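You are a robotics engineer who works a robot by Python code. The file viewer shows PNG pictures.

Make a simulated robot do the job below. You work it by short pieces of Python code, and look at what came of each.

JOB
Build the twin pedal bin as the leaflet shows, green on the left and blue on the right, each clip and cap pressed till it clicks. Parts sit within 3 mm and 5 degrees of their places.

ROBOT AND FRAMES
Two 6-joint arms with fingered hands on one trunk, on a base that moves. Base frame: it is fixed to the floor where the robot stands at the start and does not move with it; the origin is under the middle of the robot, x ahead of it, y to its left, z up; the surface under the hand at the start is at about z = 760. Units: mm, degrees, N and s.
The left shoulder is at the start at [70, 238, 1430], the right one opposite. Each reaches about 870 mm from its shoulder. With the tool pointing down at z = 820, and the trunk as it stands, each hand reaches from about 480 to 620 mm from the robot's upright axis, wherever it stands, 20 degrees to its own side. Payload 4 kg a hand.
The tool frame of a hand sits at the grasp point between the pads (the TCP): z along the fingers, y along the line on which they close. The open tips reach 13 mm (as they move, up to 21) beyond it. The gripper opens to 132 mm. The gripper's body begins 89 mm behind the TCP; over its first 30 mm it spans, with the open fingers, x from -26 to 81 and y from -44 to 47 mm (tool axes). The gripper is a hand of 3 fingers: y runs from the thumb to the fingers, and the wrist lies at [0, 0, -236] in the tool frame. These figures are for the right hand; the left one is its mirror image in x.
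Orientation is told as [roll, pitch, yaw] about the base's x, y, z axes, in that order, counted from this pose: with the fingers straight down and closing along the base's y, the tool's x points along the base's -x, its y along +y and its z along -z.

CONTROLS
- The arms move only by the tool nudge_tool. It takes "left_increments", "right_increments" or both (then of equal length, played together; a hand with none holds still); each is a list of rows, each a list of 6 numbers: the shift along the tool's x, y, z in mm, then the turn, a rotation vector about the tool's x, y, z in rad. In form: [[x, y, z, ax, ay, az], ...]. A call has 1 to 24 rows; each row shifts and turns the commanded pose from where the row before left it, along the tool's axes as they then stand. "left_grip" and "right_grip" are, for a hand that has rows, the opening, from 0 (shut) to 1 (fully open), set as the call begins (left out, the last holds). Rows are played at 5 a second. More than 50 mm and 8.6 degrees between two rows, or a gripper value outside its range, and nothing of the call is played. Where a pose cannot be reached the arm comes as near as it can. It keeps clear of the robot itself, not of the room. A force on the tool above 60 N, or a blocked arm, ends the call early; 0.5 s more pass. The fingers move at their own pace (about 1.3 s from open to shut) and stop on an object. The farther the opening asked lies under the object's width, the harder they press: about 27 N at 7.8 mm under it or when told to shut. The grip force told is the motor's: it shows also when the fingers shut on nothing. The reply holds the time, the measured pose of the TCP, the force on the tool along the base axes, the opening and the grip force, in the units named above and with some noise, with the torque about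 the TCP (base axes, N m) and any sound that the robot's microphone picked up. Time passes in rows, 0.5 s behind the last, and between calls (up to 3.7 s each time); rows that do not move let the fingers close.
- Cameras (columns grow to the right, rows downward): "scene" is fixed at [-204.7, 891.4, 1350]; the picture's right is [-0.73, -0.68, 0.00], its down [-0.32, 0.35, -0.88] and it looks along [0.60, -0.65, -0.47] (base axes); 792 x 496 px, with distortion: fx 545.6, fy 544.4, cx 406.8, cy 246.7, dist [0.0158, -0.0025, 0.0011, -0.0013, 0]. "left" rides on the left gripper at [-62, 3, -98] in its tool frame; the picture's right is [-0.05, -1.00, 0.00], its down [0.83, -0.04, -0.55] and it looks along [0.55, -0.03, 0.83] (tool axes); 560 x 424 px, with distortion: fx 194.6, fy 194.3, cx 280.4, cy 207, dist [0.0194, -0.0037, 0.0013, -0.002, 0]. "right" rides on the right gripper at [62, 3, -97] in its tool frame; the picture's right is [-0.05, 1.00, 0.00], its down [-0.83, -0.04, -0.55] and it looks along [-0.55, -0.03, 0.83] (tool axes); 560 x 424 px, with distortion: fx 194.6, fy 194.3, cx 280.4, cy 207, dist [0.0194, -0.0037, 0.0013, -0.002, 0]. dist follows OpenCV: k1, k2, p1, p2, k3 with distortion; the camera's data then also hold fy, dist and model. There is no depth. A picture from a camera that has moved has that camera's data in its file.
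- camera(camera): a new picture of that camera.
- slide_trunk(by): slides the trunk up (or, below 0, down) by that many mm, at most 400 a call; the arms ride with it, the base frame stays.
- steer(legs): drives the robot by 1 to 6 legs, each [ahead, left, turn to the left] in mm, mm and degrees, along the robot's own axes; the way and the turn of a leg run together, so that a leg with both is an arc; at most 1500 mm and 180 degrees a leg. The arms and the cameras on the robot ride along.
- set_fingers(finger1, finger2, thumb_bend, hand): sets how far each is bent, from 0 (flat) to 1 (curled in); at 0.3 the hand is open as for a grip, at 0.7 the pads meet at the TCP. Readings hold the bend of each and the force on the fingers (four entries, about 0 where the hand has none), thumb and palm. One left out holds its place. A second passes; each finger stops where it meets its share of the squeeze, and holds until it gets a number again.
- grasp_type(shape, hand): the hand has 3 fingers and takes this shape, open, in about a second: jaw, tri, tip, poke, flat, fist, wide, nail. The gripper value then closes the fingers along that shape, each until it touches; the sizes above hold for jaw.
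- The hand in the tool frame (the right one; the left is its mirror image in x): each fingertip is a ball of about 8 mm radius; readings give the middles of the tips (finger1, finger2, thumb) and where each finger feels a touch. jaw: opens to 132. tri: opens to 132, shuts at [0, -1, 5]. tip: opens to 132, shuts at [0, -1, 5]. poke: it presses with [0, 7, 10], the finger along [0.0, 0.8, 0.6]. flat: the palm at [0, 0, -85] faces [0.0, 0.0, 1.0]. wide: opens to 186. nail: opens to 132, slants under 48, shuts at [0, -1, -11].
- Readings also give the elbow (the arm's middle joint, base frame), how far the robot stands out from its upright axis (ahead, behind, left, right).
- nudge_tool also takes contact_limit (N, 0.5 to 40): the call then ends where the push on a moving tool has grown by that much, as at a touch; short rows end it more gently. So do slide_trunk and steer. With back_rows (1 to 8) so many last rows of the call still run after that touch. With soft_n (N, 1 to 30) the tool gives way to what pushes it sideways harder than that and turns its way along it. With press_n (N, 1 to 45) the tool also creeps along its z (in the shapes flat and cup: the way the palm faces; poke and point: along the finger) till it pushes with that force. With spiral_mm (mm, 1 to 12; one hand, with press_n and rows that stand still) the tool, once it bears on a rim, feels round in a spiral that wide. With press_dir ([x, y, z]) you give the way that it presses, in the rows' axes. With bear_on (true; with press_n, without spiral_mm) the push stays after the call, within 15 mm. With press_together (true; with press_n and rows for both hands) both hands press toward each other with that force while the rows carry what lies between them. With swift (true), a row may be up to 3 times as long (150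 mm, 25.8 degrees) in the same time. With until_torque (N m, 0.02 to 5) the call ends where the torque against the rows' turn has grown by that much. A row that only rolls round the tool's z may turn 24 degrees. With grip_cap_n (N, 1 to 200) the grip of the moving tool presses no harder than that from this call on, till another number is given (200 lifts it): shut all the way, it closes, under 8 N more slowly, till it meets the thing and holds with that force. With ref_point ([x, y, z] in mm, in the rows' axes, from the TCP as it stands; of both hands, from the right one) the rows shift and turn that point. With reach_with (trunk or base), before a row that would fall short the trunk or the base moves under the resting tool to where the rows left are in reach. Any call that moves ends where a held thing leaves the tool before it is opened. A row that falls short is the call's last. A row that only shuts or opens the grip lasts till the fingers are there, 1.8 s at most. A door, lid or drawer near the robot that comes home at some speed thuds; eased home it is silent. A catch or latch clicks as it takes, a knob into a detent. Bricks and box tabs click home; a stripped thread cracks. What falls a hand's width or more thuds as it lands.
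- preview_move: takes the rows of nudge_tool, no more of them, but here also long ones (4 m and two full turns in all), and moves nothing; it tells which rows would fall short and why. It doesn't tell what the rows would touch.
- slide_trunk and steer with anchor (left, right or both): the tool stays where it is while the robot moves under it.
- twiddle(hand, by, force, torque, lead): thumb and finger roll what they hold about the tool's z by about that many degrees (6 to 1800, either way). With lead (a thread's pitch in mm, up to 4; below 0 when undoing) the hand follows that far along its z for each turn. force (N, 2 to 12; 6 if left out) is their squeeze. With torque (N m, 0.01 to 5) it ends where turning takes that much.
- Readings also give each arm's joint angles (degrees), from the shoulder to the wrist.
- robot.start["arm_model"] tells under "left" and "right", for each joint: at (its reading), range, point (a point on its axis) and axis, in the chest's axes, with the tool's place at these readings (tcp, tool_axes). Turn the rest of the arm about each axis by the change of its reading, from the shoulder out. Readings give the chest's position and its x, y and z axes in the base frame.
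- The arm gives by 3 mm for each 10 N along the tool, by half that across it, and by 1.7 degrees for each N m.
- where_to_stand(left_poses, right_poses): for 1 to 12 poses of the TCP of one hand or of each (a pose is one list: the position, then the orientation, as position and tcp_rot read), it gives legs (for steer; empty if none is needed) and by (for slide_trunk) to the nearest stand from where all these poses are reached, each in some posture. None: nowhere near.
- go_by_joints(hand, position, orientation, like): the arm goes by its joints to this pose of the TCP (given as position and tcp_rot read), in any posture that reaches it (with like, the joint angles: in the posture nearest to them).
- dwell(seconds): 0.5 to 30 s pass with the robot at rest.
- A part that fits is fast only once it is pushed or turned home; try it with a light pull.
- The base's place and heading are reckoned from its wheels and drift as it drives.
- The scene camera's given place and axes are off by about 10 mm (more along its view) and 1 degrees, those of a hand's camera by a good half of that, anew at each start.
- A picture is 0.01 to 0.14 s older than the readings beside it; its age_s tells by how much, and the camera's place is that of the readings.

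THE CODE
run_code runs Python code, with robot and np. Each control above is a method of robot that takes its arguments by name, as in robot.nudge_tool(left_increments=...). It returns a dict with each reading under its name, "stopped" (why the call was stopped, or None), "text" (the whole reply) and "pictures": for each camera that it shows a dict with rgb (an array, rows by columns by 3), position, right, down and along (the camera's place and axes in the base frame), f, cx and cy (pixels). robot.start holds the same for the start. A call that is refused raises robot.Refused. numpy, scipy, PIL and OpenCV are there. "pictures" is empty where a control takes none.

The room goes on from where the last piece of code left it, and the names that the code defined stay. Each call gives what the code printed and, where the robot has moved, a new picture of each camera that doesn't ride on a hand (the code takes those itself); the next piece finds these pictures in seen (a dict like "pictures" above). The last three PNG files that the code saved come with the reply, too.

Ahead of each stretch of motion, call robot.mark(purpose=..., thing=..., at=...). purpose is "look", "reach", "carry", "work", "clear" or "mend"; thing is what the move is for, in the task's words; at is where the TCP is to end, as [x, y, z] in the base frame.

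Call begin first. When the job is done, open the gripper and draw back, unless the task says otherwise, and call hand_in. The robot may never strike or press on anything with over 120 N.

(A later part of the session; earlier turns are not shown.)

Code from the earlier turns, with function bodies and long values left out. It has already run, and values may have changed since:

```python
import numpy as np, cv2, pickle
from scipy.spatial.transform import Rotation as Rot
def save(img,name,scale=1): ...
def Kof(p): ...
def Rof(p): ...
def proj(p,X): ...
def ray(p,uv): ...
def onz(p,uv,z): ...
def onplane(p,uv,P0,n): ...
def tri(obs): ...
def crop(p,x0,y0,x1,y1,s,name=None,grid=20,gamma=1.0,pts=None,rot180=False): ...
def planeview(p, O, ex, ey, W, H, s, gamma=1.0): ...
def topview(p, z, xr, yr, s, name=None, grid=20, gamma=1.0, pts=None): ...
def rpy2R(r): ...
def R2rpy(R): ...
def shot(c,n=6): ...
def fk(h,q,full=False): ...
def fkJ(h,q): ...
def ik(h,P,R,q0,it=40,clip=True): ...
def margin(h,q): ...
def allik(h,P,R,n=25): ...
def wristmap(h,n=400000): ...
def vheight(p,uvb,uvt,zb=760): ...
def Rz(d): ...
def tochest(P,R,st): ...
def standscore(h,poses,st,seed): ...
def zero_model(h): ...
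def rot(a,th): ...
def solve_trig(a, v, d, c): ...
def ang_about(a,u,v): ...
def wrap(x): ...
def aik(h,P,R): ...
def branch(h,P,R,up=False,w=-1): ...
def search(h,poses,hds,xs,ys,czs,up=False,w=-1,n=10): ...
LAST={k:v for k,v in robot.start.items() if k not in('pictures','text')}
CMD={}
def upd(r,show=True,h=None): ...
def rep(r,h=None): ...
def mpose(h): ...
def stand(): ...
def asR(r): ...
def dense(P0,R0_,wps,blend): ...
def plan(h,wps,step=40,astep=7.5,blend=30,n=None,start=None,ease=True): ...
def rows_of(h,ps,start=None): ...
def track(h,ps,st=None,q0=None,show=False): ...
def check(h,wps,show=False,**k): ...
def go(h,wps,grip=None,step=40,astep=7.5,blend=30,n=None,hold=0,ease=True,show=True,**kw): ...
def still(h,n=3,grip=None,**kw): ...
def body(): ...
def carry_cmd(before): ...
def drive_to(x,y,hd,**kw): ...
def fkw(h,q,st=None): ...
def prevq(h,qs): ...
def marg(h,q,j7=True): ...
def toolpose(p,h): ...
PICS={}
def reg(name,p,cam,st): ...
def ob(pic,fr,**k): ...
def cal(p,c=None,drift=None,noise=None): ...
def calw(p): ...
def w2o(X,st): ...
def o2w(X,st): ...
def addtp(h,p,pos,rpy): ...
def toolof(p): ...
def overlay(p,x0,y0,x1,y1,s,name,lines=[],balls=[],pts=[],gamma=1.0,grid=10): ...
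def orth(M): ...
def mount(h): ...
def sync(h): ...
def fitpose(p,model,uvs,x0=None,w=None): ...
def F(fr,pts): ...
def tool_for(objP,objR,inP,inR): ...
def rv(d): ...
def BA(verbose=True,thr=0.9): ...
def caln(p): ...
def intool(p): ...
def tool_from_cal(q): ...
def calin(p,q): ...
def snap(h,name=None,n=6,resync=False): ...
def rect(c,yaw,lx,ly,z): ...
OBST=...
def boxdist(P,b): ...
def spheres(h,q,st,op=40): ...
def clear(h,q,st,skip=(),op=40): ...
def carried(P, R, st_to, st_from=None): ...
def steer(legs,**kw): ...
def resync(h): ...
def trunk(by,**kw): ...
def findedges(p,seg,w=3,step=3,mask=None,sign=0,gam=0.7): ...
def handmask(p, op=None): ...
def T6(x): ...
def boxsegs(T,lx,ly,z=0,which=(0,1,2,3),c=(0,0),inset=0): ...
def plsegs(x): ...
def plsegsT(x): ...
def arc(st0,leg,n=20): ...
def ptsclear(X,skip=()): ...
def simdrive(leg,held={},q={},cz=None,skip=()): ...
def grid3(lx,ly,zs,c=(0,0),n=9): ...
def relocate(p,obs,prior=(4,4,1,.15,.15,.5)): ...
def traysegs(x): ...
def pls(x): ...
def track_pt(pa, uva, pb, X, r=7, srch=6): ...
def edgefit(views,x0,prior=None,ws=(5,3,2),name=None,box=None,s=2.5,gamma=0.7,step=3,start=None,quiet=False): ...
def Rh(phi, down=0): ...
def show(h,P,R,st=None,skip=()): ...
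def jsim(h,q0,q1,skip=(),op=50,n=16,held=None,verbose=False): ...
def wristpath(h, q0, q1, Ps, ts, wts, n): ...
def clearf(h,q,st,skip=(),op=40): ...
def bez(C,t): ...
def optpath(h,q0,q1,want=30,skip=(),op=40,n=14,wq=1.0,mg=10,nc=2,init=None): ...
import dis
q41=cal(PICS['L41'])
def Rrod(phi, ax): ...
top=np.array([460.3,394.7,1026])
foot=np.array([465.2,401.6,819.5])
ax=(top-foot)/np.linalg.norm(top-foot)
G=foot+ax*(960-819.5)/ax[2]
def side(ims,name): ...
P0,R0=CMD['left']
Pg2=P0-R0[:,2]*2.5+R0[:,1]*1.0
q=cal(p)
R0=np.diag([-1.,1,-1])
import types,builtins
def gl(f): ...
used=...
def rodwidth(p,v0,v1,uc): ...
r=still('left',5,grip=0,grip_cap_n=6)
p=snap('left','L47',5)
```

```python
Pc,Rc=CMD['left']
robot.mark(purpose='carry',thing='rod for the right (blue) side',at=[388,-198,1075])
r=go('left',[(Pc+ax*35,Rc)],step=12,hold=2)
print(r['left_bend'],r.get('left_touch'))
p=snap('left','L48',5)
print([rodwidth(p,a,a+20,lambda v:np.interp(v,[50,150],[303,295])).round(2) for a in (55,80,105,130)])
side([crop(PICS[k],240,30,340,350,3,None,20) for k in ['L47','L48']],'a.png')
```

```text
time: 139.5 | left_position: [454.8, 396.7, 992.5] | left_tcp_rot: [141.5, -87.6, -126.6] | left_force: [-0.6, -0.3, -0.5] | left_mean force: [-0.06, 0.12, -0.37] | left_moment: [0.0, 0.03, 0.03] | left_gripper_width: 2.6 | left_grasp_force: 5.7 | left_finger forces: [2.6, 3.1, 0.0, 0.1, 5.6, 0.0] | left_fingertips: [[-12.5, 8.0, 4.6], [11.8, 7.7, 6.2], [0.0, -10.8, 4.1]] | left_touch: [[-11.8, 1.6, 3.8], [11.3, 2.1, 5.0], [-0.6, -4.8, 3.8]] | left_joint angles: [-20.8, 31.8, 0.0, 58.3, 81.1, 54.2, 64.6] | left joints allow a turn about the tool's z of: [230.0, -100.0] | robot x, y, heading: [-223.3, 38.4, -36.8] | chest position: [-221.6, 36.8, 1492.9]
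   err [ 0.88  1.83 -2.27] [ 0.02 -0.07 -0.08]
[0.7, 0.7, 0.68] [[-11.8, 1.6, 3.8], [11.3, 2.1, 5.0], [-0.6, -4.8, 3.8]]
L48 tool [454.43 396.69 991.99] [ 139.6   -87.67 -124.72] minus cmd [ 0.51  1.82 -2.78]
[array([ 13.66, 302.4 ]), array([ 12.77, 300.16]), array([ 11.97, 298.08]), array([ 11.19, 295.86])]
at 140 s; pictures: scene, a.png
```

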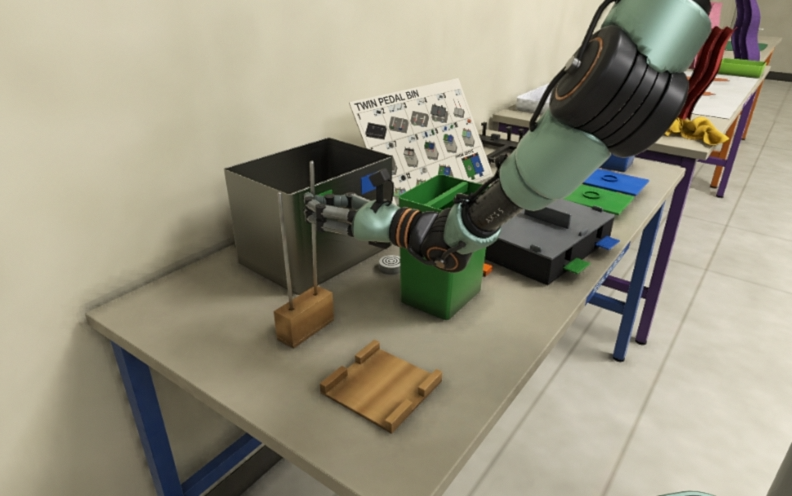

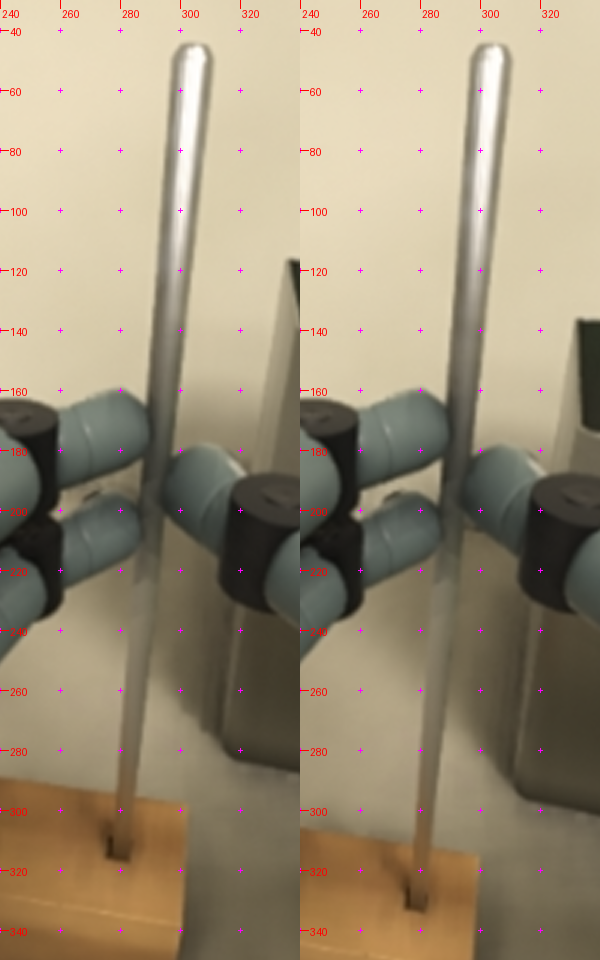

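```python
Pc,Rc=CMD['left']
gR=np.array([392.5,-202.2,866]); gL=np.array([396.1,-60.8,866])
def rodpose(xy,z,phi): R=Rh(phi); return (np.array([xy[0],xy[1],z])-R@[0,-1,4.4],R)
wps=[(Pc+ax*70,Rc),rodpose((484,330),1085,14),rodpose((488,150),1085,2),rodpose((460,-40),1085,-18),rodpose(gR,1074,-40)]
ps=plan('left',wps,step=42,blend=50); print(len(ps))
qq=np.array(LAST['left_joint angles'])
for P,R in ps:
    qq=branch('left',*tochest(P,R,stand()),False,1)
    print(P.round(0),qq.round(0),round(marg('left',qq)),clear('left',qq,stand(),('rod2',),op=6),ptsclear(P+np.linspace(-66,195,12)[:,None]*R[:,0],('rod2',)))
print(robot.preview_move(left_increments=rows_of('left',ps)[:24])['text'])
```

```text
17
[ 453.  394. 1016.] [-25.  34.   0.  66.  88.  54.  59.] 41 (36, 'rod1', 'dist') (1, 'block')
[ 457.  383. 1055.] [-31.  39.   0.  79.  99.  56.  50.] 35 (47, 'rod1', 'dist') (40, 'block')
[ 469.  351. 1077.] [-31.  41.   0.  86. 105.  56.  42.] 35 (67, 'gbucket', 'wrist') (70, 'block')
[ 478.  310. 1084.] [-28.  38.   0.  88. 105.  54.  36.] 38 (61, 'gbucket', 'wrist') (83, 'shell')
[ 481.  269. 1085.] [-25.  34.   0.  90. 103.  51.  32.] 41 (62, 'gbucket', 'wrist') (68, 'gbucket')
[ 482.  227. 1085.] [-21.  30.   0.  90.  99.  48.  29.] 45 (64, 'gbucket', 'wrist') (64, 'gbucket')
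[ 483.  185. 1085.] [-18.  25.   0.  90.  96.  44.  26.] 48 (66, 'gbucket', 'wrist') (60, 'gbucket')
[ 481.  143. 1085.] [-16.  21.   0.  90.  92.  40.  25.] 44 (67, 'gbucket', 'hand') (54, 'gbucket')
[ 476.  101. 1085.] [-14.  17.   0.  90.  87.  36.  24.] 40 (67, 'gbucket', 'hand') (51, 'gbucket')
[ 470.   60. 1085.] [-12.  13.   0.  89.  82.  31.  25.] 36 (72, 'gbucket', 'hand') (74, 'gbucket')
[ 464.   18. 1085.] [-10.  10.   0.  88.  76.  27.  26.] 33 (81, 'gbucket', 'hand') (70, 'tray')
[ 457.  -23. 1085.] [-8.  6.  0. 87. 69. 23. 30.] 29 (92, 'gbucket', 'wrist') (57, 'tubes')
[ 445.  -63. 1083.] [-7.  3.  0. 86. 58. 18. 37.] 25 (104, 'gbucket', 'wrist') (41, 'tubes')
[ 430. -102. 1081.] [-5.  0.  0. 84. 42. 15. 49.] 19 (117, 'gbucket', 'wrist') (28, 'tubes')
[ 414. -141. 1078.] [-4. -3.  0. 82. 21. 13. 67.] 13 (131, 'gbucket', 'wrist') (16, 'tubes')
[ 398. -179. 1075.] [-2. -5.  0. 79. -3. 13. 88.] 8 (145, 'gbucket', 'wrist') (12, 'tubes')
[ 390. -199. 1074.] [ -1.  -6.   0.  77. -14.  13.  98.] 6 (153, 'gbucket', 'wrist') (11, 'tubes')
every row is in reach
left fingertips at the last pose, as now bent (base frame): [[399.0, -196.0, 1087.0], [400.0, -197.0, 1063.0], [386.0, -210.0, 1075.0]]
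at 140 s; pictures: scene
```

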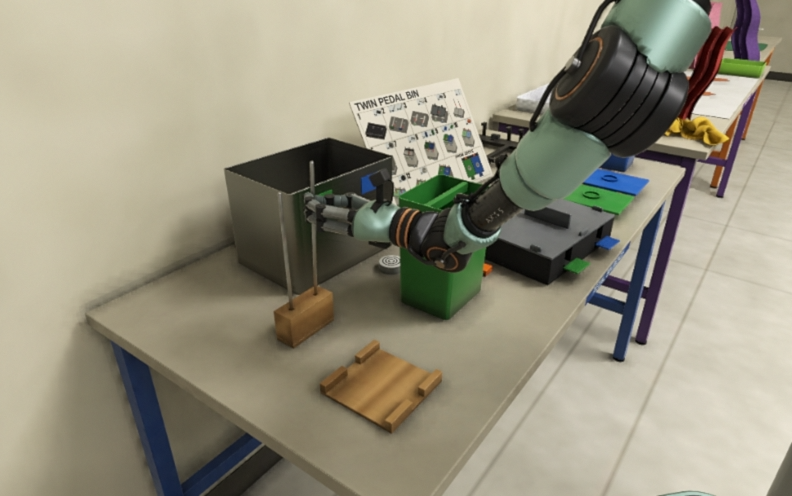

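```python
wps=[(Pc+ax*85,Rc),rodpose((484,320),1088,14),rodpose((488,150),1087,2),rodpose((460,-40),1085,-18),rodpose(gR,1075,-40)]
robot.mark(purpose='carry',thing='rod for the right (blue) side',at=wps[-1][0].round().tolist())
r=go('left',wps,step=38,blend=40,hold=2)
print(r['left_bend'],r.get('left_touch'))
p=snap('left','L49',6); q=cal(p)
print([rodwidth(p,a,a+20,lambda v:np.interp(v,[50,150],[303,295])).round(2) for a in (55,80,105,130)])
crop(q,180,20,400,424,2.5,'a.png',grid=20)
overlay(q,245,305,315,375,12,'b.png',pts=[gR],gamma=0.7,grid=10)
```

```text
time: 144.6 | left_position: [391.6, -199.6, 1075.0] | left_tcp_rot: [160.8, -89.8, 159.3] | left_force: [0.0, 0.2, -1.4] | left_mean force: [0.15, -0.3, -0.76] | left_moment: [0.0, -0.03, 0.02] | left_gripper_width: 2.6 | left_grasp_force: 6.3 | left_finger forces: [2.7, 3.1, 0.0, 0.0, 5.7, 0.0] | left_fingertips: [[-12.5, 8.0, 4.6], [11.8, 7.7, 6.2], [0.2, -9.9, 4.4]] | left_touch: [[-12.5, 2.3, 4.6], [10.9, 1.8, 4.6], [0.3, -4.2, 4.0]] | left_joint angles: [-1.3, -6.2, 0.0, 78.6, -13.8, 12.8, 97.3] | left joints allow a turn about the tool's z of: [270.0, -70.0] | robot x, y, heading: [-223.3, 38.4, -36.8] | chest position: [-221.1, 35.0, 1493.9]
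   err [ 1.83 -0.99  0.  ] [-0.07 -0.19  0.1 ]
[0.7, 0.7, 0.68] [[-12.5, 2.3, 4.6], [10.9, 1.8, 4.6], [0.3, -4.2, 4.0]]
L49 tool [ 391.04 -198.06 1075.31] [-91.22 -89.9   51.24] minus cmd [1.26 0.54 0.31]
[array([ 13.97, 300.06]), array([ 12.99, 298.43]), array([ 11.94, 296.52]), array([ 11.02, 294.84])]
at 145 s; pictures: scene, a.png, b.png
```

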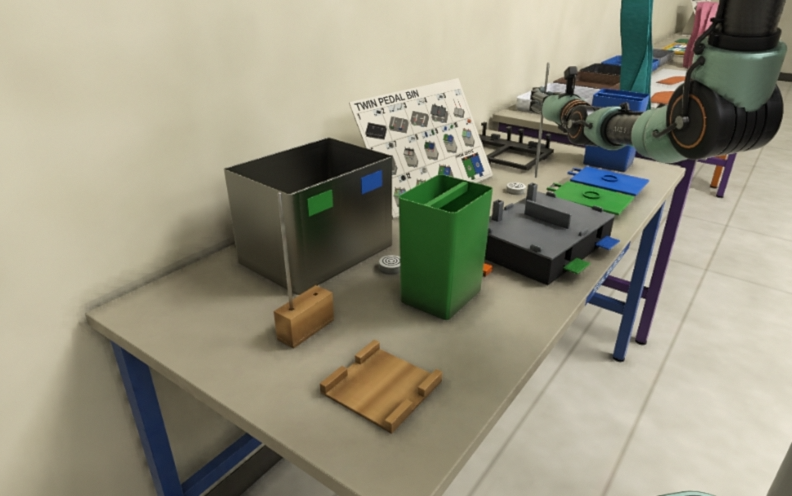

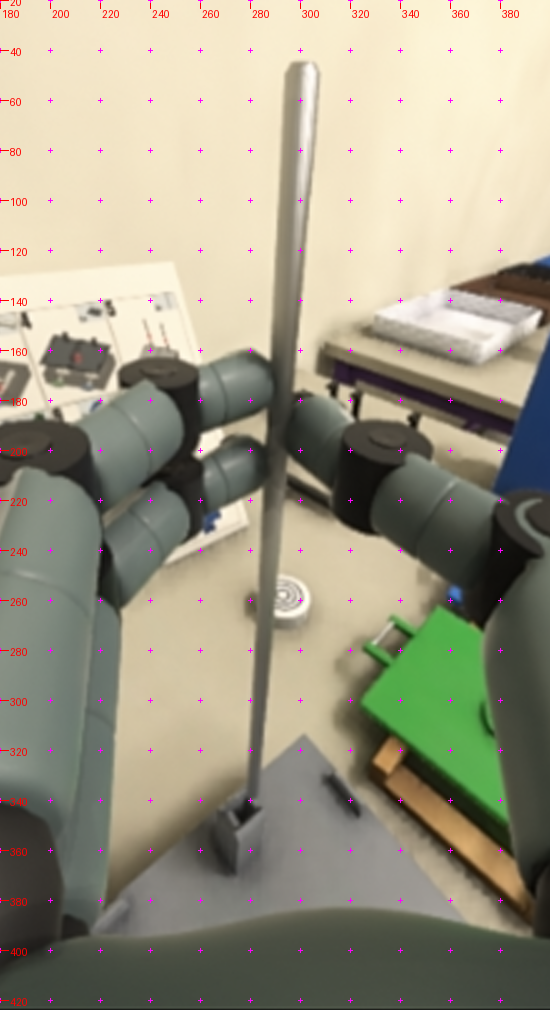

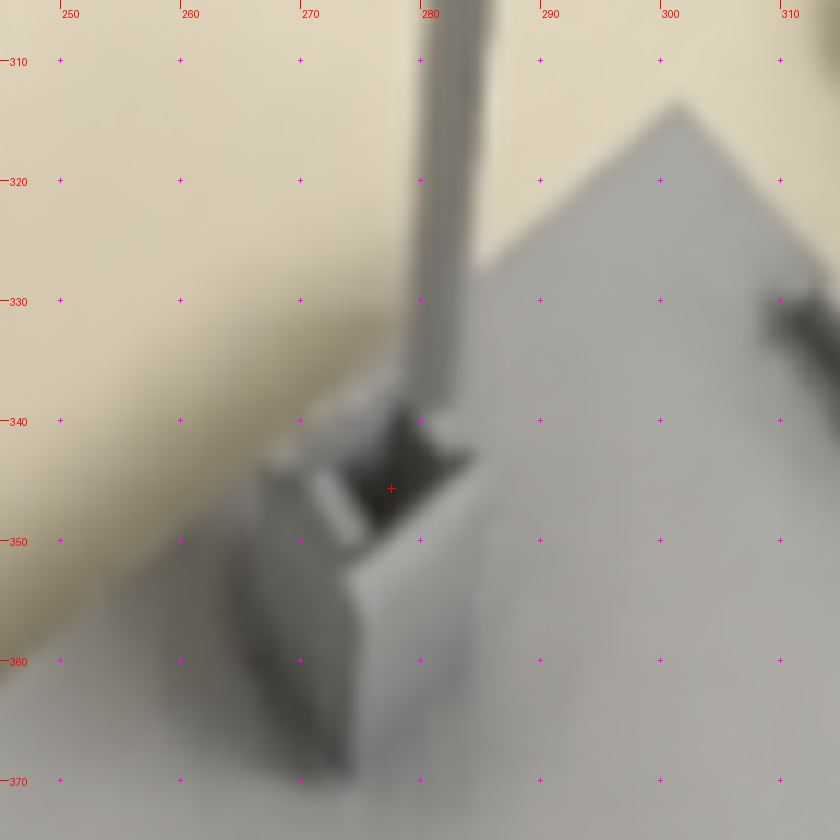

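```python
s=snap('scene','S1',8); qs=cal(s)
overlay(qs,485,150,565,230,12,'a.png',pts=[o2w(gR,4),o2w(gL,4)],gamma=0.7,grid=10)
crop(q,260,325,295,360,24,'b.png',grid=5,gamma=0.8)
Pt,Rt=toolof(p)
for L in (190,195,200): print(L,onz(q,[(280.9,339)],Pt[2]-L))
print('guide',onz(q,[(275.8,343.7)],866))
print('plate corner',onz(q,[(301.5,313.2)],823), rect((316.7,-129.5),-1.7,200,279.5,823)[1])
```

```text
190 [ 389.97 -203.79  885.31]
195 [ 391.38 -205.33  880.31]
200 [ 392.79 -206.87  875.31]
guide [ 395.47 -201.8   866.  ]
plate corner [ 414.55 -271.63  823.  ] [ 412.51 -272.16  823.  ]
at 145 s; pictures: a.png, b.png
```

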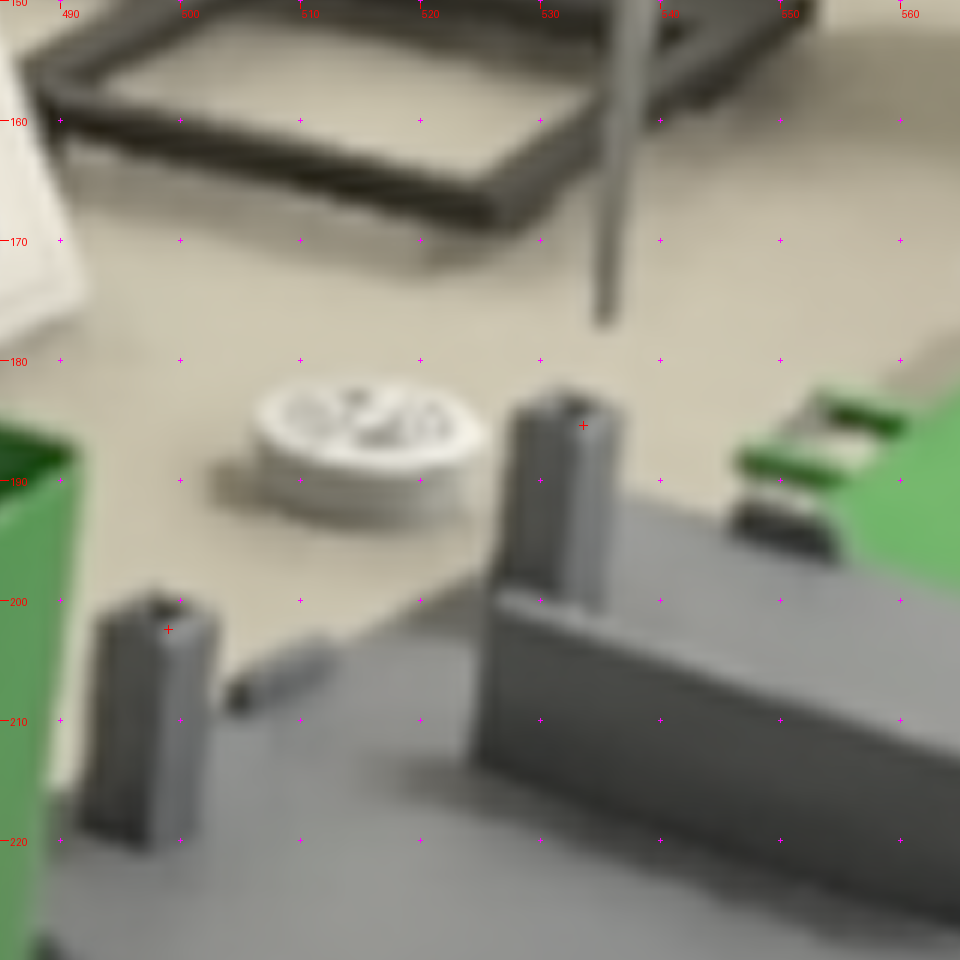

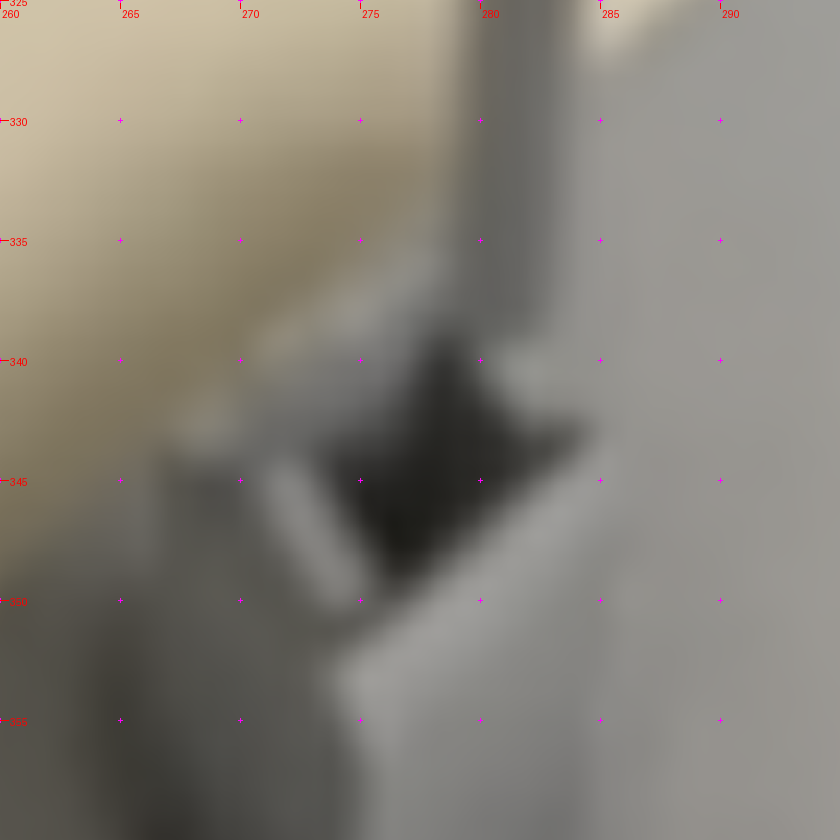

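```python
qw=calw(p)
g3,e1=tri([(qw,(276.9,343.6)),(qs,(532.1,184.4))]); t3,e2=tri([(qw,(280.9,338.6)),(qs,(535.3,176.8))])
print(w2o(g3,4),e1,w2o(t3,4),e2,'diff',t3-g3)
print('tip in tool',Rt.T@(w2o(t3,4)-Pt))
print([onz(q,[u],866).round(1) for u in [(274.5,351),(284,343),(279,336.5),(270,343.8)]])
```

```text
[ 395.41 -201.98  867.61] [1.1, 0.5] [ 390.52 -202.96  887.63] [0.9, 0.4] diff [-4.87 -1.06 20.03]
tip in tool [187.68  -3.76   2.75]
[array([ 390.7, -196. ,  866. ]), array([ 389.8, -209.9,  866. ]), array([ 399. , -209.7,  866. ]), array([ 399.8, -196.4,  866. ])]
at 145 s; pictures: none, as the robot has not moved
```

```python
def align(a,b):
    a=np.array(a,float)/np.linalg.norm(a); b=np.array(b,float)/np.linalg.norm(b); c=np.cross(a,b); s_=np.linalg.norm(c)
    return np.eye(3) if s_<1e-9 else Rot.from_rotvec(c/s_*np.arctan2(s_,a@b)).as_matrix()
tipT=np.array([187.7,-3.8,2.7]); grpT=np.array([0,-1,4.4])
Pc,Rc=CMD['left']; Q=align(Rt@(tipT-grpT),[0,0,-1]); Rn=Q@Rc
tipnow=Pc+Rc@tipT; tipnew=tipnow+np.array([4.7,0.7,-17]); Pn=tipnew-Rn@tipT
print(Pn-Pc)
r=go('left',[(Pn,Rn)],n=3,hold=1)
p=snap('left','L50',6); q=cal(p); s=snap('scene','S2',8); qs=cal(s)
side([crop(q,260,320,300,360,16,None,5,0.8),crop(qs,515,165,550,205,16,None,5,0.7)],'a.png')
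```

```text
[  1.4   -0.61 -16.99]
time: 145.5 | left_position: [391.7, -199.0, 1059.6] | left_tcp_rot: [120.1, -88.7, -160.0] | left_force: [-0.6, 0.6, -0.4] | left_moment: [-0.01, 0.02, 0.0] | left_gripper_width: 2.8 | left_grasp_force: 5.9 | left_finger forces: [2.5, 3.3, 0.0, 0.1, 5.8, 0.1] | left_fingertips: [[-12.5, 8.0, 4.6], [12.7, 6.7, 4.6], [0.0, -11.2, 3.7]] | left_touch: [[-12.2, 1.8, 3.9], [10.6, 1.5, 3.8], [0.0, -3.8, 3.6]] | left_joint angles: [0.1, -5.8, 0.0, 73.6, -10.1, 17.0, 92.9] | left joints allow a turn about the tool's z of: [260.0, -80.0] | robot x, y, heading: [-223.3, 38.4, -36.8] | chest position: [-220.9, 34.9, 1493.9]
   err [0.53 0.21 1.59] [ 0.04 -0.21  0.1 ]
L50 tool [ 391.58 -198.71 1059.02] [ 122.55  -88.85 -162.53] minus cmd [0.41 0.5  1.01]
at 146 s; pictures: scene, a.png
```

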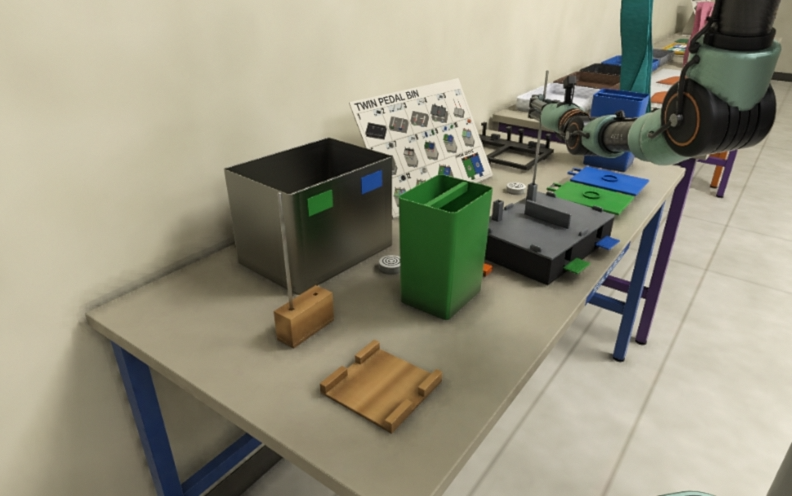

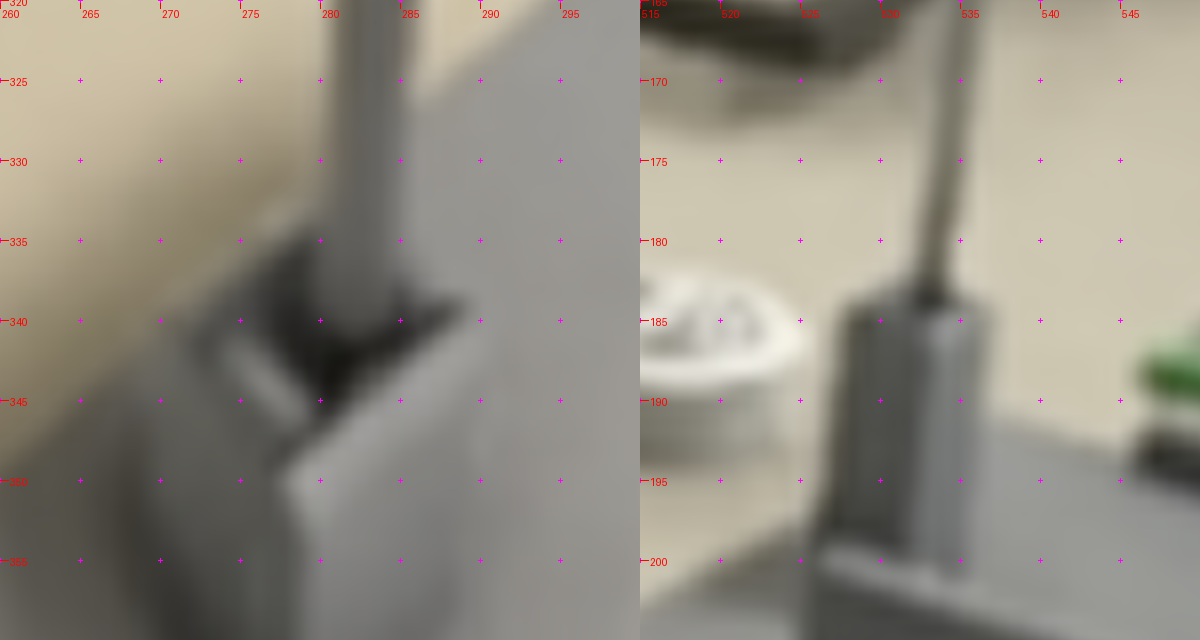

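```python
Pc,Rc=CMD['left']
robot.mark(purpose='carry',thing='rod into the right guide',at=[392,-198,972])
r=go('left',[(Pc+[1.1,0.8,-4],Rc),(Pc+[1.1,0.8,-91],Rc)],step=8,blend=2,ease=False,contact_limit=2.0)
print(r['stopped'],r.get('left_touch'),r.get('heard'))
p=snap('left','L51',6); q=cal(p); s=snap('scene','S3',8); qs=cal(s)
side([crop(q,220,20,360,380,2.5,None,20,0.8),crop(qs,480,70,600,230,5.6,None,10,0.7)],'a.png')
```

```text
time: 149.8 | left_position: [394.1, -198.1, 974.0] | left_tcp_rot: [116.4, -88.8, -156.3] | left_force: [0.8, -0.6, -0.6] | left_moment: [-0.02, 0.02, 0.01] | left_gripper_width: 2.9 | left_grasp_force: 6.4 | left_finger forces: [2.4, 3.1, 0.0, 0.0, 5.1, 0.1] | left_fingertips: [[-12.5, 8.0, 4.6], [12.7, 6.7, 4.6], [0.0, -11.2, 3.7]] | left_touch: [[-12.5, 1.8, 3.2], [10.1, 0.6, 4.5], [-0.8, -3.9, 2.1]] | left_joint angles: [11.2, -4.3, 0.0, 42.1, -3.5, 37.3, 87.5] | left joints allow a turn about the tool's z of: [260.0, -80.0] | robot x, y, heading: [-223.3, 38.4, -36.8] | chest position: [-220.7, 34.8, 1493.8] | stopped in row 12 (left hand): the force on the tool changed by as much as was asked; the commanded pose now lies on the row's line, as far along as the tool got
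   err [1.83 0.31 6.99] [ 0.08 -0.09  0.1 ]
stopped in row 12 (left hand): the force on the tool changed by as much as was asked; the commanded pose now lies on the row's line, as far along as the tool got [[-12.5, 1.8, 3.2], [10.1, 0.6, 4.5], [-0.8, -3.9, 2.1]] None
L51 tool [ 392.64 -199.12  973.75] [ 108.15  -88.88 -148.12] minus cmd [ 0. -0.  0.]
at 150 s; pictures: scene, a.png
```

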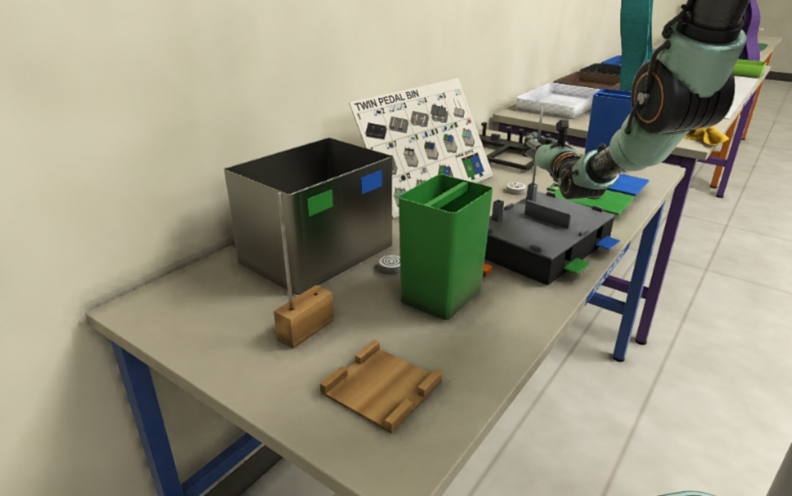

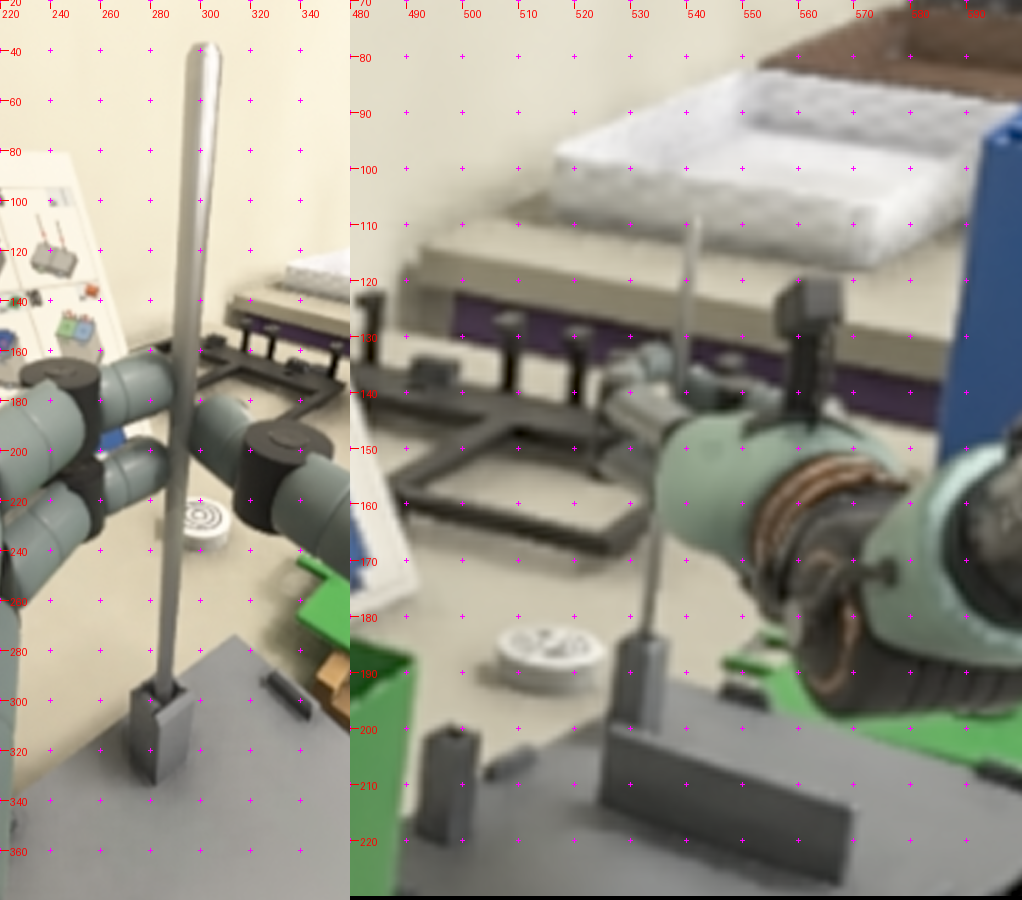

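```python
del OBST['rod2']; OBST['rodR']=((395,-202.5),0,10,10,780,1043)
Pc,Rc=CMD['left']
h1=np.array([459.4,458.5,819.5])
wps=[(Pc+[0,0,3],Rc),(Pc-Rc[:,2]*26+[0,0,35],Rc),(np.array([400,-110,1060.]),Rh(-27)),(np.array([450,60,1075.]),Rh(-10)),(np.array([460,300,1075.]),Rh(10)),(np.array([452,455,1075.]),Rh(18))]
def prev(h,wps,w,skip=(),op=40,held=None,up=False,pv=True,**k):
    ps=plan(h,wps,**k); 
    for P,R in ps:
        qq=branch(h,*tochest(P,R,stand()),up,w)
        if qq is None: print(P.round(0),'none'); continue
        print(P.round(0),qq.round(0),round(marg(h,qq)),clear(h,qq,stand(),skip,op=op),'' if held is None else ptsclear(P+held@R.T,skip))
    if pv: print(len(ps),robot.preview_move(**{h+'_increments':rows_of(h,ps)[:24]})['text'][:600])
prev('left',wps,1,step=45,blend=30)
```

```text
[ 383. -191.  992.] [ 6. -5.  0. 52. -5. 32. 88.] 9 (33, 'rodR', 'dist') 
[ 381. -162. 1023.] [-2. -5.  0. 68.  1. 24. 84.] 9 (37, 'rodR', 'dist') 
[ 393. -128. 1047.] [-6. -4.  0. 78. 19. 20. 68.] 11 (44, 'rodR', 'dist') 
[ 406.  -88. 1062.] [-9. -1.  0. 83. 38. 19. 52.] 16 (75, 'rodR', 'dist') 
[ 419.  -46. 1066.] [-11.   2.   0.  86.  51.  22.  43.] 23 (101, 'gbucket', 'hand') 
[ 431.   -4. 1069.] [-13.   6.   0.  88.  62.  25.  37.] 29 (80, 'gbucket', 'hand') 
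[ 443.   38. 1073.] [-14.  10.   0.  90.  71.  28.  32.] 33 (66, 'gbucket', 'hand') 
[ 451.   81. 1075.] [-17.  15.   0.  91.  78.  32.  30.] 38 (58, 'gbucket', 'hand') 
[ 453.  125. 1075.] [-20.  19.   0.  92.  83.  37.  31.] 42 (57, 'gbucket', 'hand') 
[ 455.  169. 1075.] [-22.  23.   0.  92.  88.  41.  32.] 44 (57, 'gbucket', 'hand') 
[ 456.  213. 1075.] [-25.  28.   0.  92.  93.  46.  34.] 41 (57, 'gbucket', 'hand') 
[ 458.  257. 1075.] [-27.  32.   0.  91.  97.  50.  36.] 39 (57, 'gbucket', 'hand') 
[ 459.  301. 1075.] [-30.  36.   0.  89. 101.  53.  39.] 36 (62, 'gbucket', 'hand') 
[ 458.  345. 1075.] [-33.  41.   0.  87. 104.  56.  44.] 33 (73, 'rod1', 'dist') 
[ 455.  389. 1075.] [-36.  45.   0.  85. 106.  58.  49.] 30 (40, 'rod1', 'dist') 
[ 453.  433. 1075.] [-39.  48.   0.  82. 109.  60.  54.] 27 (32, 'rod1', 'dist') 
[ 452.  455. 1075.] [-40.  49.   0.  80. 110.  60.  57.] 26 (39, 'rod1', 'dist') 
17 every row is in reach
left fingertips at the last pose, as now bent (base frame): [[455.0, 465.0, 1084.0], [456.0, 464.0, 1060.0], [460.0, 447.0, 1072.0]]
at 150 s; pictures: scene
```

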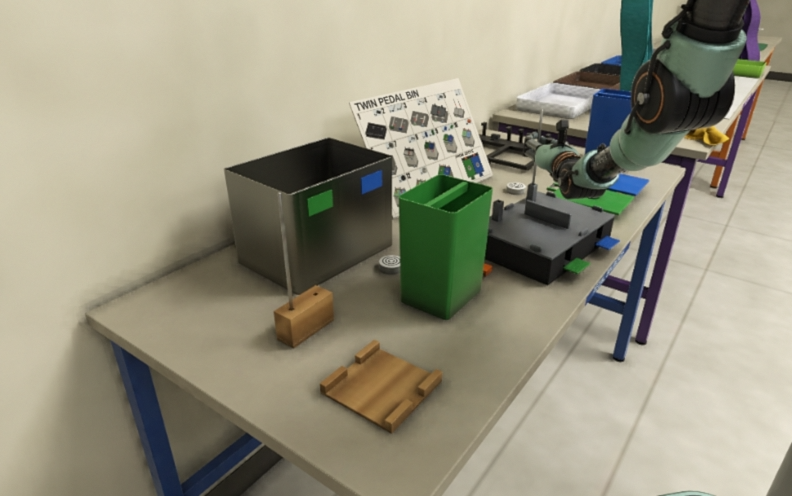

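```python
def play(PS,grips={},pre=0,hold=0,show=True,**kw):
    # PS: {hand: list of poses}; equal length
    hs=list(PS); rows={h:[[0.]*6]*pre+[list(map(float,x)) for x in rows_of(h,PS[h])]+[[0.]*6]*hold for h in hs}
    n=len(rows[hs[0]]); nc=int(np.ceil(n/24)); sz=int(np.ceil(n/nc))
    for i in range(0,n,sz):
        a={h+'_increments':rows[h][i:i+sz] for h in hs}
        for h,g in grips.items():
            if g is not None and i==0: a[h+'_grip']=float(np.clip(g/132,0,1))
        r=upd(robot.nudge_tool(**a,**kw),False)
        if r['stopped']: break
    for h in hs:
        CMD[h]=PS[h][-1]
        P,R=mpose(h); print(h,'t',r['time'],'pos',P,'err',P-CMD[h][0],np.degrees(Rot.from_matrix(R@CMD[h][1].T).as_rotvec()).round(1),'F',r.get(h+'_mean force',r[h+'_force']),'M',r[h+'_moment'],'w',r[h+'_gripper_width'],'ff',r[h+'_finger forces'],'q',r[h+'_joint angles'],r.get(h+'_touch',''))
        if r['stopped'] or any(k in kw for k in ('press_n','soft_n')): resync(h)
    if r['stopped']: print('STOPPED',r['stopped'])
    if r.get('heard'): print('HEARD',r['heard'])
    for ln in r['text'].split('\n'):
        if 'short' in ln or 'reach' in ln: print('  !',ln)
    return r
def mv(h,wps,grip=None,pre=0,hold=0,step=40,astep=7.5,blend=30,n=None,ease=True,**kw):
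    return play({h:plan(h,wps,step=step,astep=astep,blend=blend,n=n,ease=ease)},{h:grip},pre,hold,**kw)
robot.mark(purpose='reach',thing='rod for the left (green) side',at=[452,455,1075])
r=mv('left',wps,grip=40,pre=1,hold=2,step=45,blend=15)
p=snap('left','L52',5); q=cal(p)
crop(q,235,215,335,375,7,'a.png',grid=10);
```

```text
left t 155.6 pos [ 451.9  456.3 1072.2] err [-0.1  1.3 -2.8] [-0.4 -0.1 -0.2] F [-0.16, 0.17, -0.11] M [-0.02, 0.03, 0.0] w 38.5 ff [0.0, 0.1, 0.1, 0.0, 0.1, 0.0] q [-41.0, 49.5, 0.0, 79.6, 109.6, 60.3, 58.0] 
L52 tool [ 451.35  458.14 1073.86] [-84.02 -89.68 101.81] minus cmd [-0.65  3.14 -1.14]
at 156 s; pictures: scene, a.png
```

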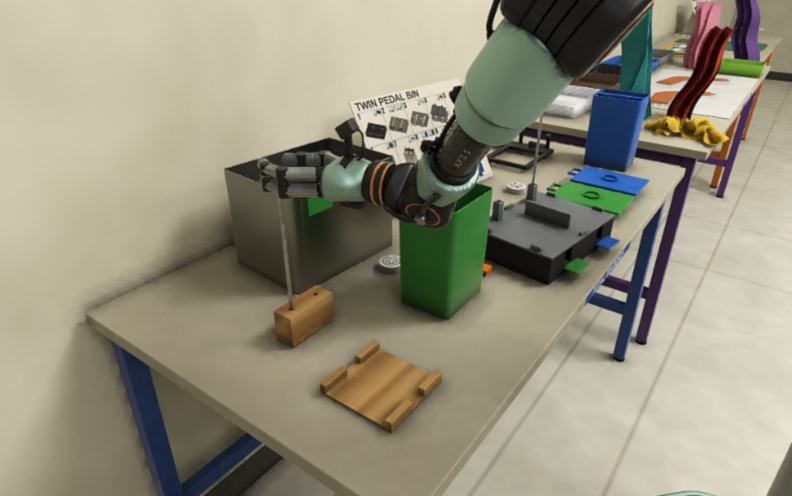

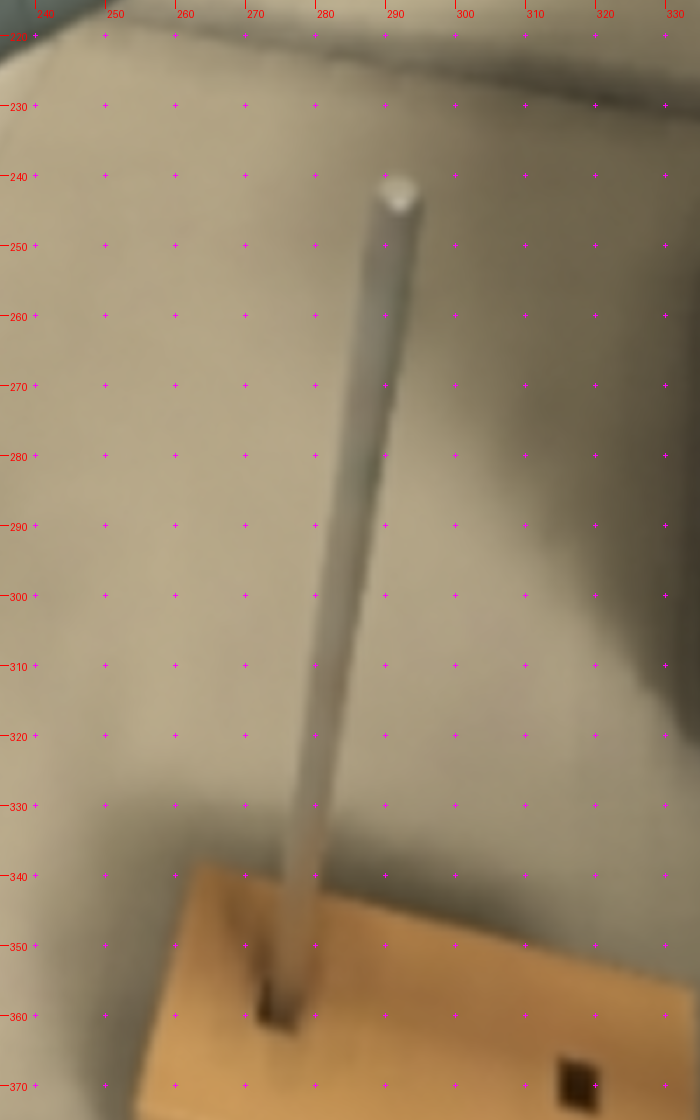

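```python
print('top',onz(q,[(291.9,242.3)],1026),'hole1',onz(q,[(275.3,358.2)],819.5),'hole2',onz(q,[(317.7,369.6)],819.5))
print(tri([(q,(291.9,242.3)),(q41,(287,362))]))
# the same measure on the first rod, against where the good grip found it
q42=cal(PICS['L42']); P47,R47=toolof(PICS['L47']); print('rod2 at grip',P47+R47@[0,-1,4.3],'seen',G)
print(tri([(q42,(292.7,250.5)),(cal(PICS['L46']),(303.2,44.3))]))
```

```text
top [ 462.75  455.32 1026.  ] hole1 [458.46 458.23 819.5 ] hole2 [464.48 402.64 819.5 ]
(array([ 461.81,  455.07, 1026.47]), [0.5, 0.9])
rod2 at grip [460.44 395.63 957.89] seen [461.87 396.91 960.  ]
(array([ 460.28,  394.24, 1026.55]), [0.6, 1.0])
at 156 s; pictures: none, as the robot has not moved
```

```python
top=np.array([462,455.3,1026]); foot=np.array([458.8,457.5,819.5]); ax=(top-foot)/np.linalg.norm(top-foot)
G=foot+ax*(960-819.5)/ax[2]+[-1.2,-0.6,0]; Rg=Rrod(18,ax); Pg=G-Rg@[0,-1,4.5]+[-1.0,0.6,0]
show('left',Pg,Rg,skip=('rod1',))
robot.mark(purpose='reach',thing='rod for the left (green) side',at=Pg.round().tolist())
r=mv('left',[(Pg+ax*75,Rg),(Pg,Rg)],grip=22,step=28,hold=3)
p=snap('left','L53',6); q=cal(p); Pt,Rt=toolof(p)
print('rod in tool',Rt.T@(G-Pt))
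print([rodwidth(p,a,a+20,lambda v:np.interp(v,[50,150],[302,294])).round(2) for a in (55,80,105,130)])
overlay(q,200,20,360,400,3,'a.png',lines=[[top,foot]],pts=[G],grid=20)
```

```text
[-13.  32.   0.  38.  72.  52.  79.] 16 (100, 'gbucket', 'wrist')
    [ -13.   32.    0.   38. -108.  -52. -101.] 16 (100, 'gbucket', 'wrist')
left t 157.5 pos [455.5 455.6 957.7] err [ 1.31  0.04 -2.37] [-0.2 -0.3 -0.2] F [0.15, 0.03, 0.03] M [0.02, -0.01, -0.01] w 20.7 ff [0.0, 0.0, 0.1, 0.0, 0.0, 0.0] q [-11.7, 31.6, 0.0, 35.6, 70.7, 53.1, 81.8] 
L53 tool [455.46 456.2  956.91] [ 50.74 -89.2  -32.98] minus cmd [ 1.27  0.64 -3.16]
rod in tool [-3.15 -2.05  3.84]
Traceback (most recent call last):
  File "code123", line 8, in <module>
    print([rodwidth(p,a,a+20,lambda v:np.interp(v,[50,150],[302,294])).round(2) for a in (55,80,105,130)])
           ~~~~~~~~^^^^^^^^^^^^^^^^^^^^^^^^^^^^^^^^^^^^^^^^^^^^^^^^^^^
  File "code111", line 21, in rodwidth
    xl=np.interp(-(L+row[il])/2,-row[2:il+1],np.arange(2,il+1)); xr=np.interp((Rr+row[ir])/2,row[ir:-2],np.arange(ir,27))
                                                                    ~~~~~~~~~^^^^^^^^^^^^^^^^^^^^^^^^^^^^^^^^^^^^^^^^^^^^
ValueError: array of sample points is empty
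at 158 s; pictures: scene
```

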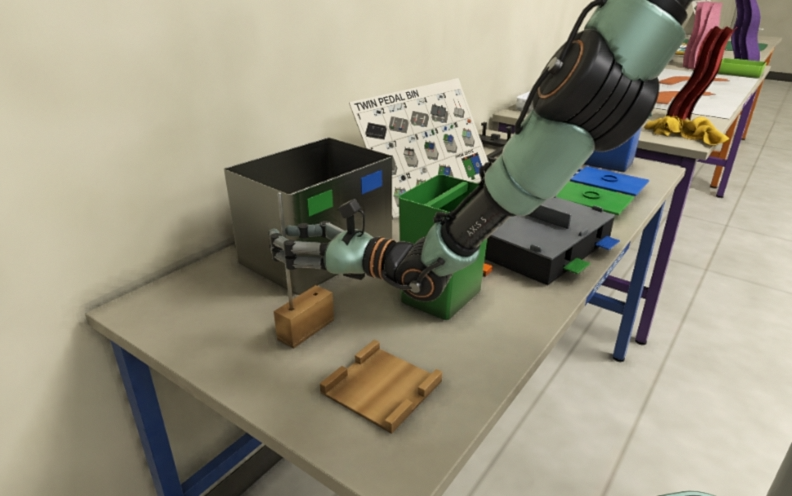

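```python
overlay(q,200,20,360,400,3,'a.png',lines=[[top,foot]],pts=[G],grid=20)
side([crop(PICS[k],280,30,325,160,8,None,10) for k in ['L46','L53']],'b.png')
```

```text
at 158 s; pictures: a.png, b.png
```

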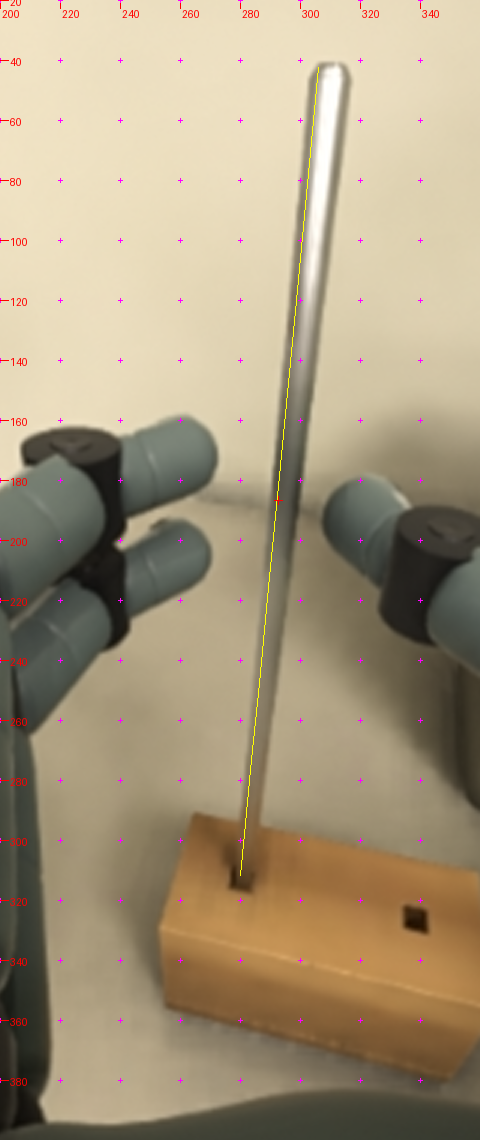

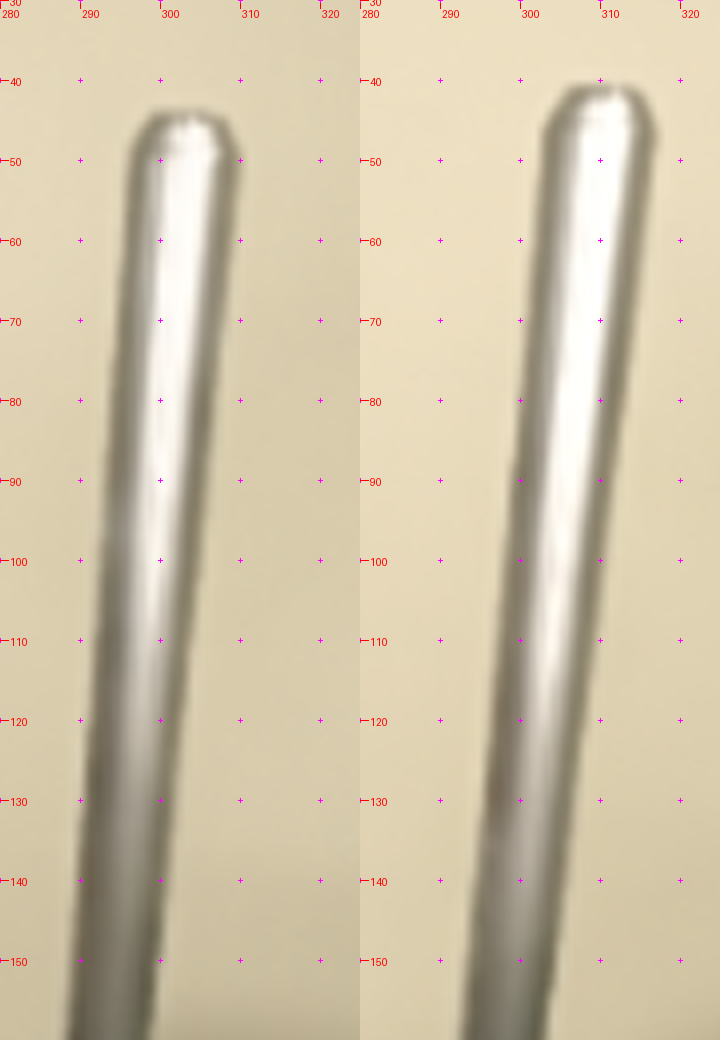

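```python
w=np.array([rodwidth(p,a,a+20,lambda v:np.interp(v,[50,150],[310,298.5])).round(2) for a in (55,80,105,130)])
w46=np.array([13.48,12.72,11.81,11.18]); print(w, 103.2*(w46/w[:,0])-98.7)
T=intool(p); print(onplane(T,[(310,41),(295.3,190),(281.5,310)],[0,0,4.3],[0,0,1]))
T=intool(PICS['L47']); print(onplane(T,[(304.4,44.3),(291,190),(280.3,310)],[0,0,4.3],[0,0,1]))
```

```text
[[ 13.56 308.07]
 [ 12.71 305.38]
 [ 11.97 302.77]
 [ 11.23 300.04]] [3.89 4.58 3.12 4.04]
[[-69.59  -3.44   4.3 ]
 [ -0.82  -3.69   4.3 ]
 [132.87  -2.38   4.3 ]]
[[-68.46  -1.28   4.3 ]
 [ -0.69  -1.09   4.3 ]
 [132.92  -1.2    4.3 ]]
at 158 s; pictures: none, as the robot has not moved
```

```python
Pc,Rc=CMD['left']
r=mv('left',[(Pc+Rc@[0,-2.5,-0.8],Rc)],grip=0,n=1,hold=6,grip_cap_n=6)
print(r['left_fingertips'])
p=snap('left','L54',4)
print(np.array([rodwidth(p,a,a+20,lambda v:np.interp(v,[50,150],[304,295])).round(2) for a in (55,80,105,130)]))
```

```text
left t 159.1 pos [454.  455.  956.1] err [-0.2   2.06 -3.94] [-0.1 -0.3 -0.2] F [0.03, -0.1, 0.1] M [-0.03, 0.03, 0.01] w 0.0 ff [3.2, 2.9, 0.0, 0.0, 6.0, 0.0] q [-12.2, 31.5, 0.0, 36.7, 71.3, 53.1, 80.9] [[-10.3, 2.3, 6.0], [11.5, 1.8, 6.4], [-0.3, -3.9, 6.3]]
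[[-12.1, 7.3, 6.2], [11.5, 8.1, 6.0], [0.5, -9.8, 4.3]]
L54 tool [455.72 455.55 956.06] [ 54.94 -89.18 -37.07] minus cmd [ 1.52  2.61 -3.97]
[[ 13.23 303.15]
 [ 12.37 300.7 ]
 [ 11.67 298.38]
 [ 10.94 295.95]]
at 159 s; pictures: scene
```

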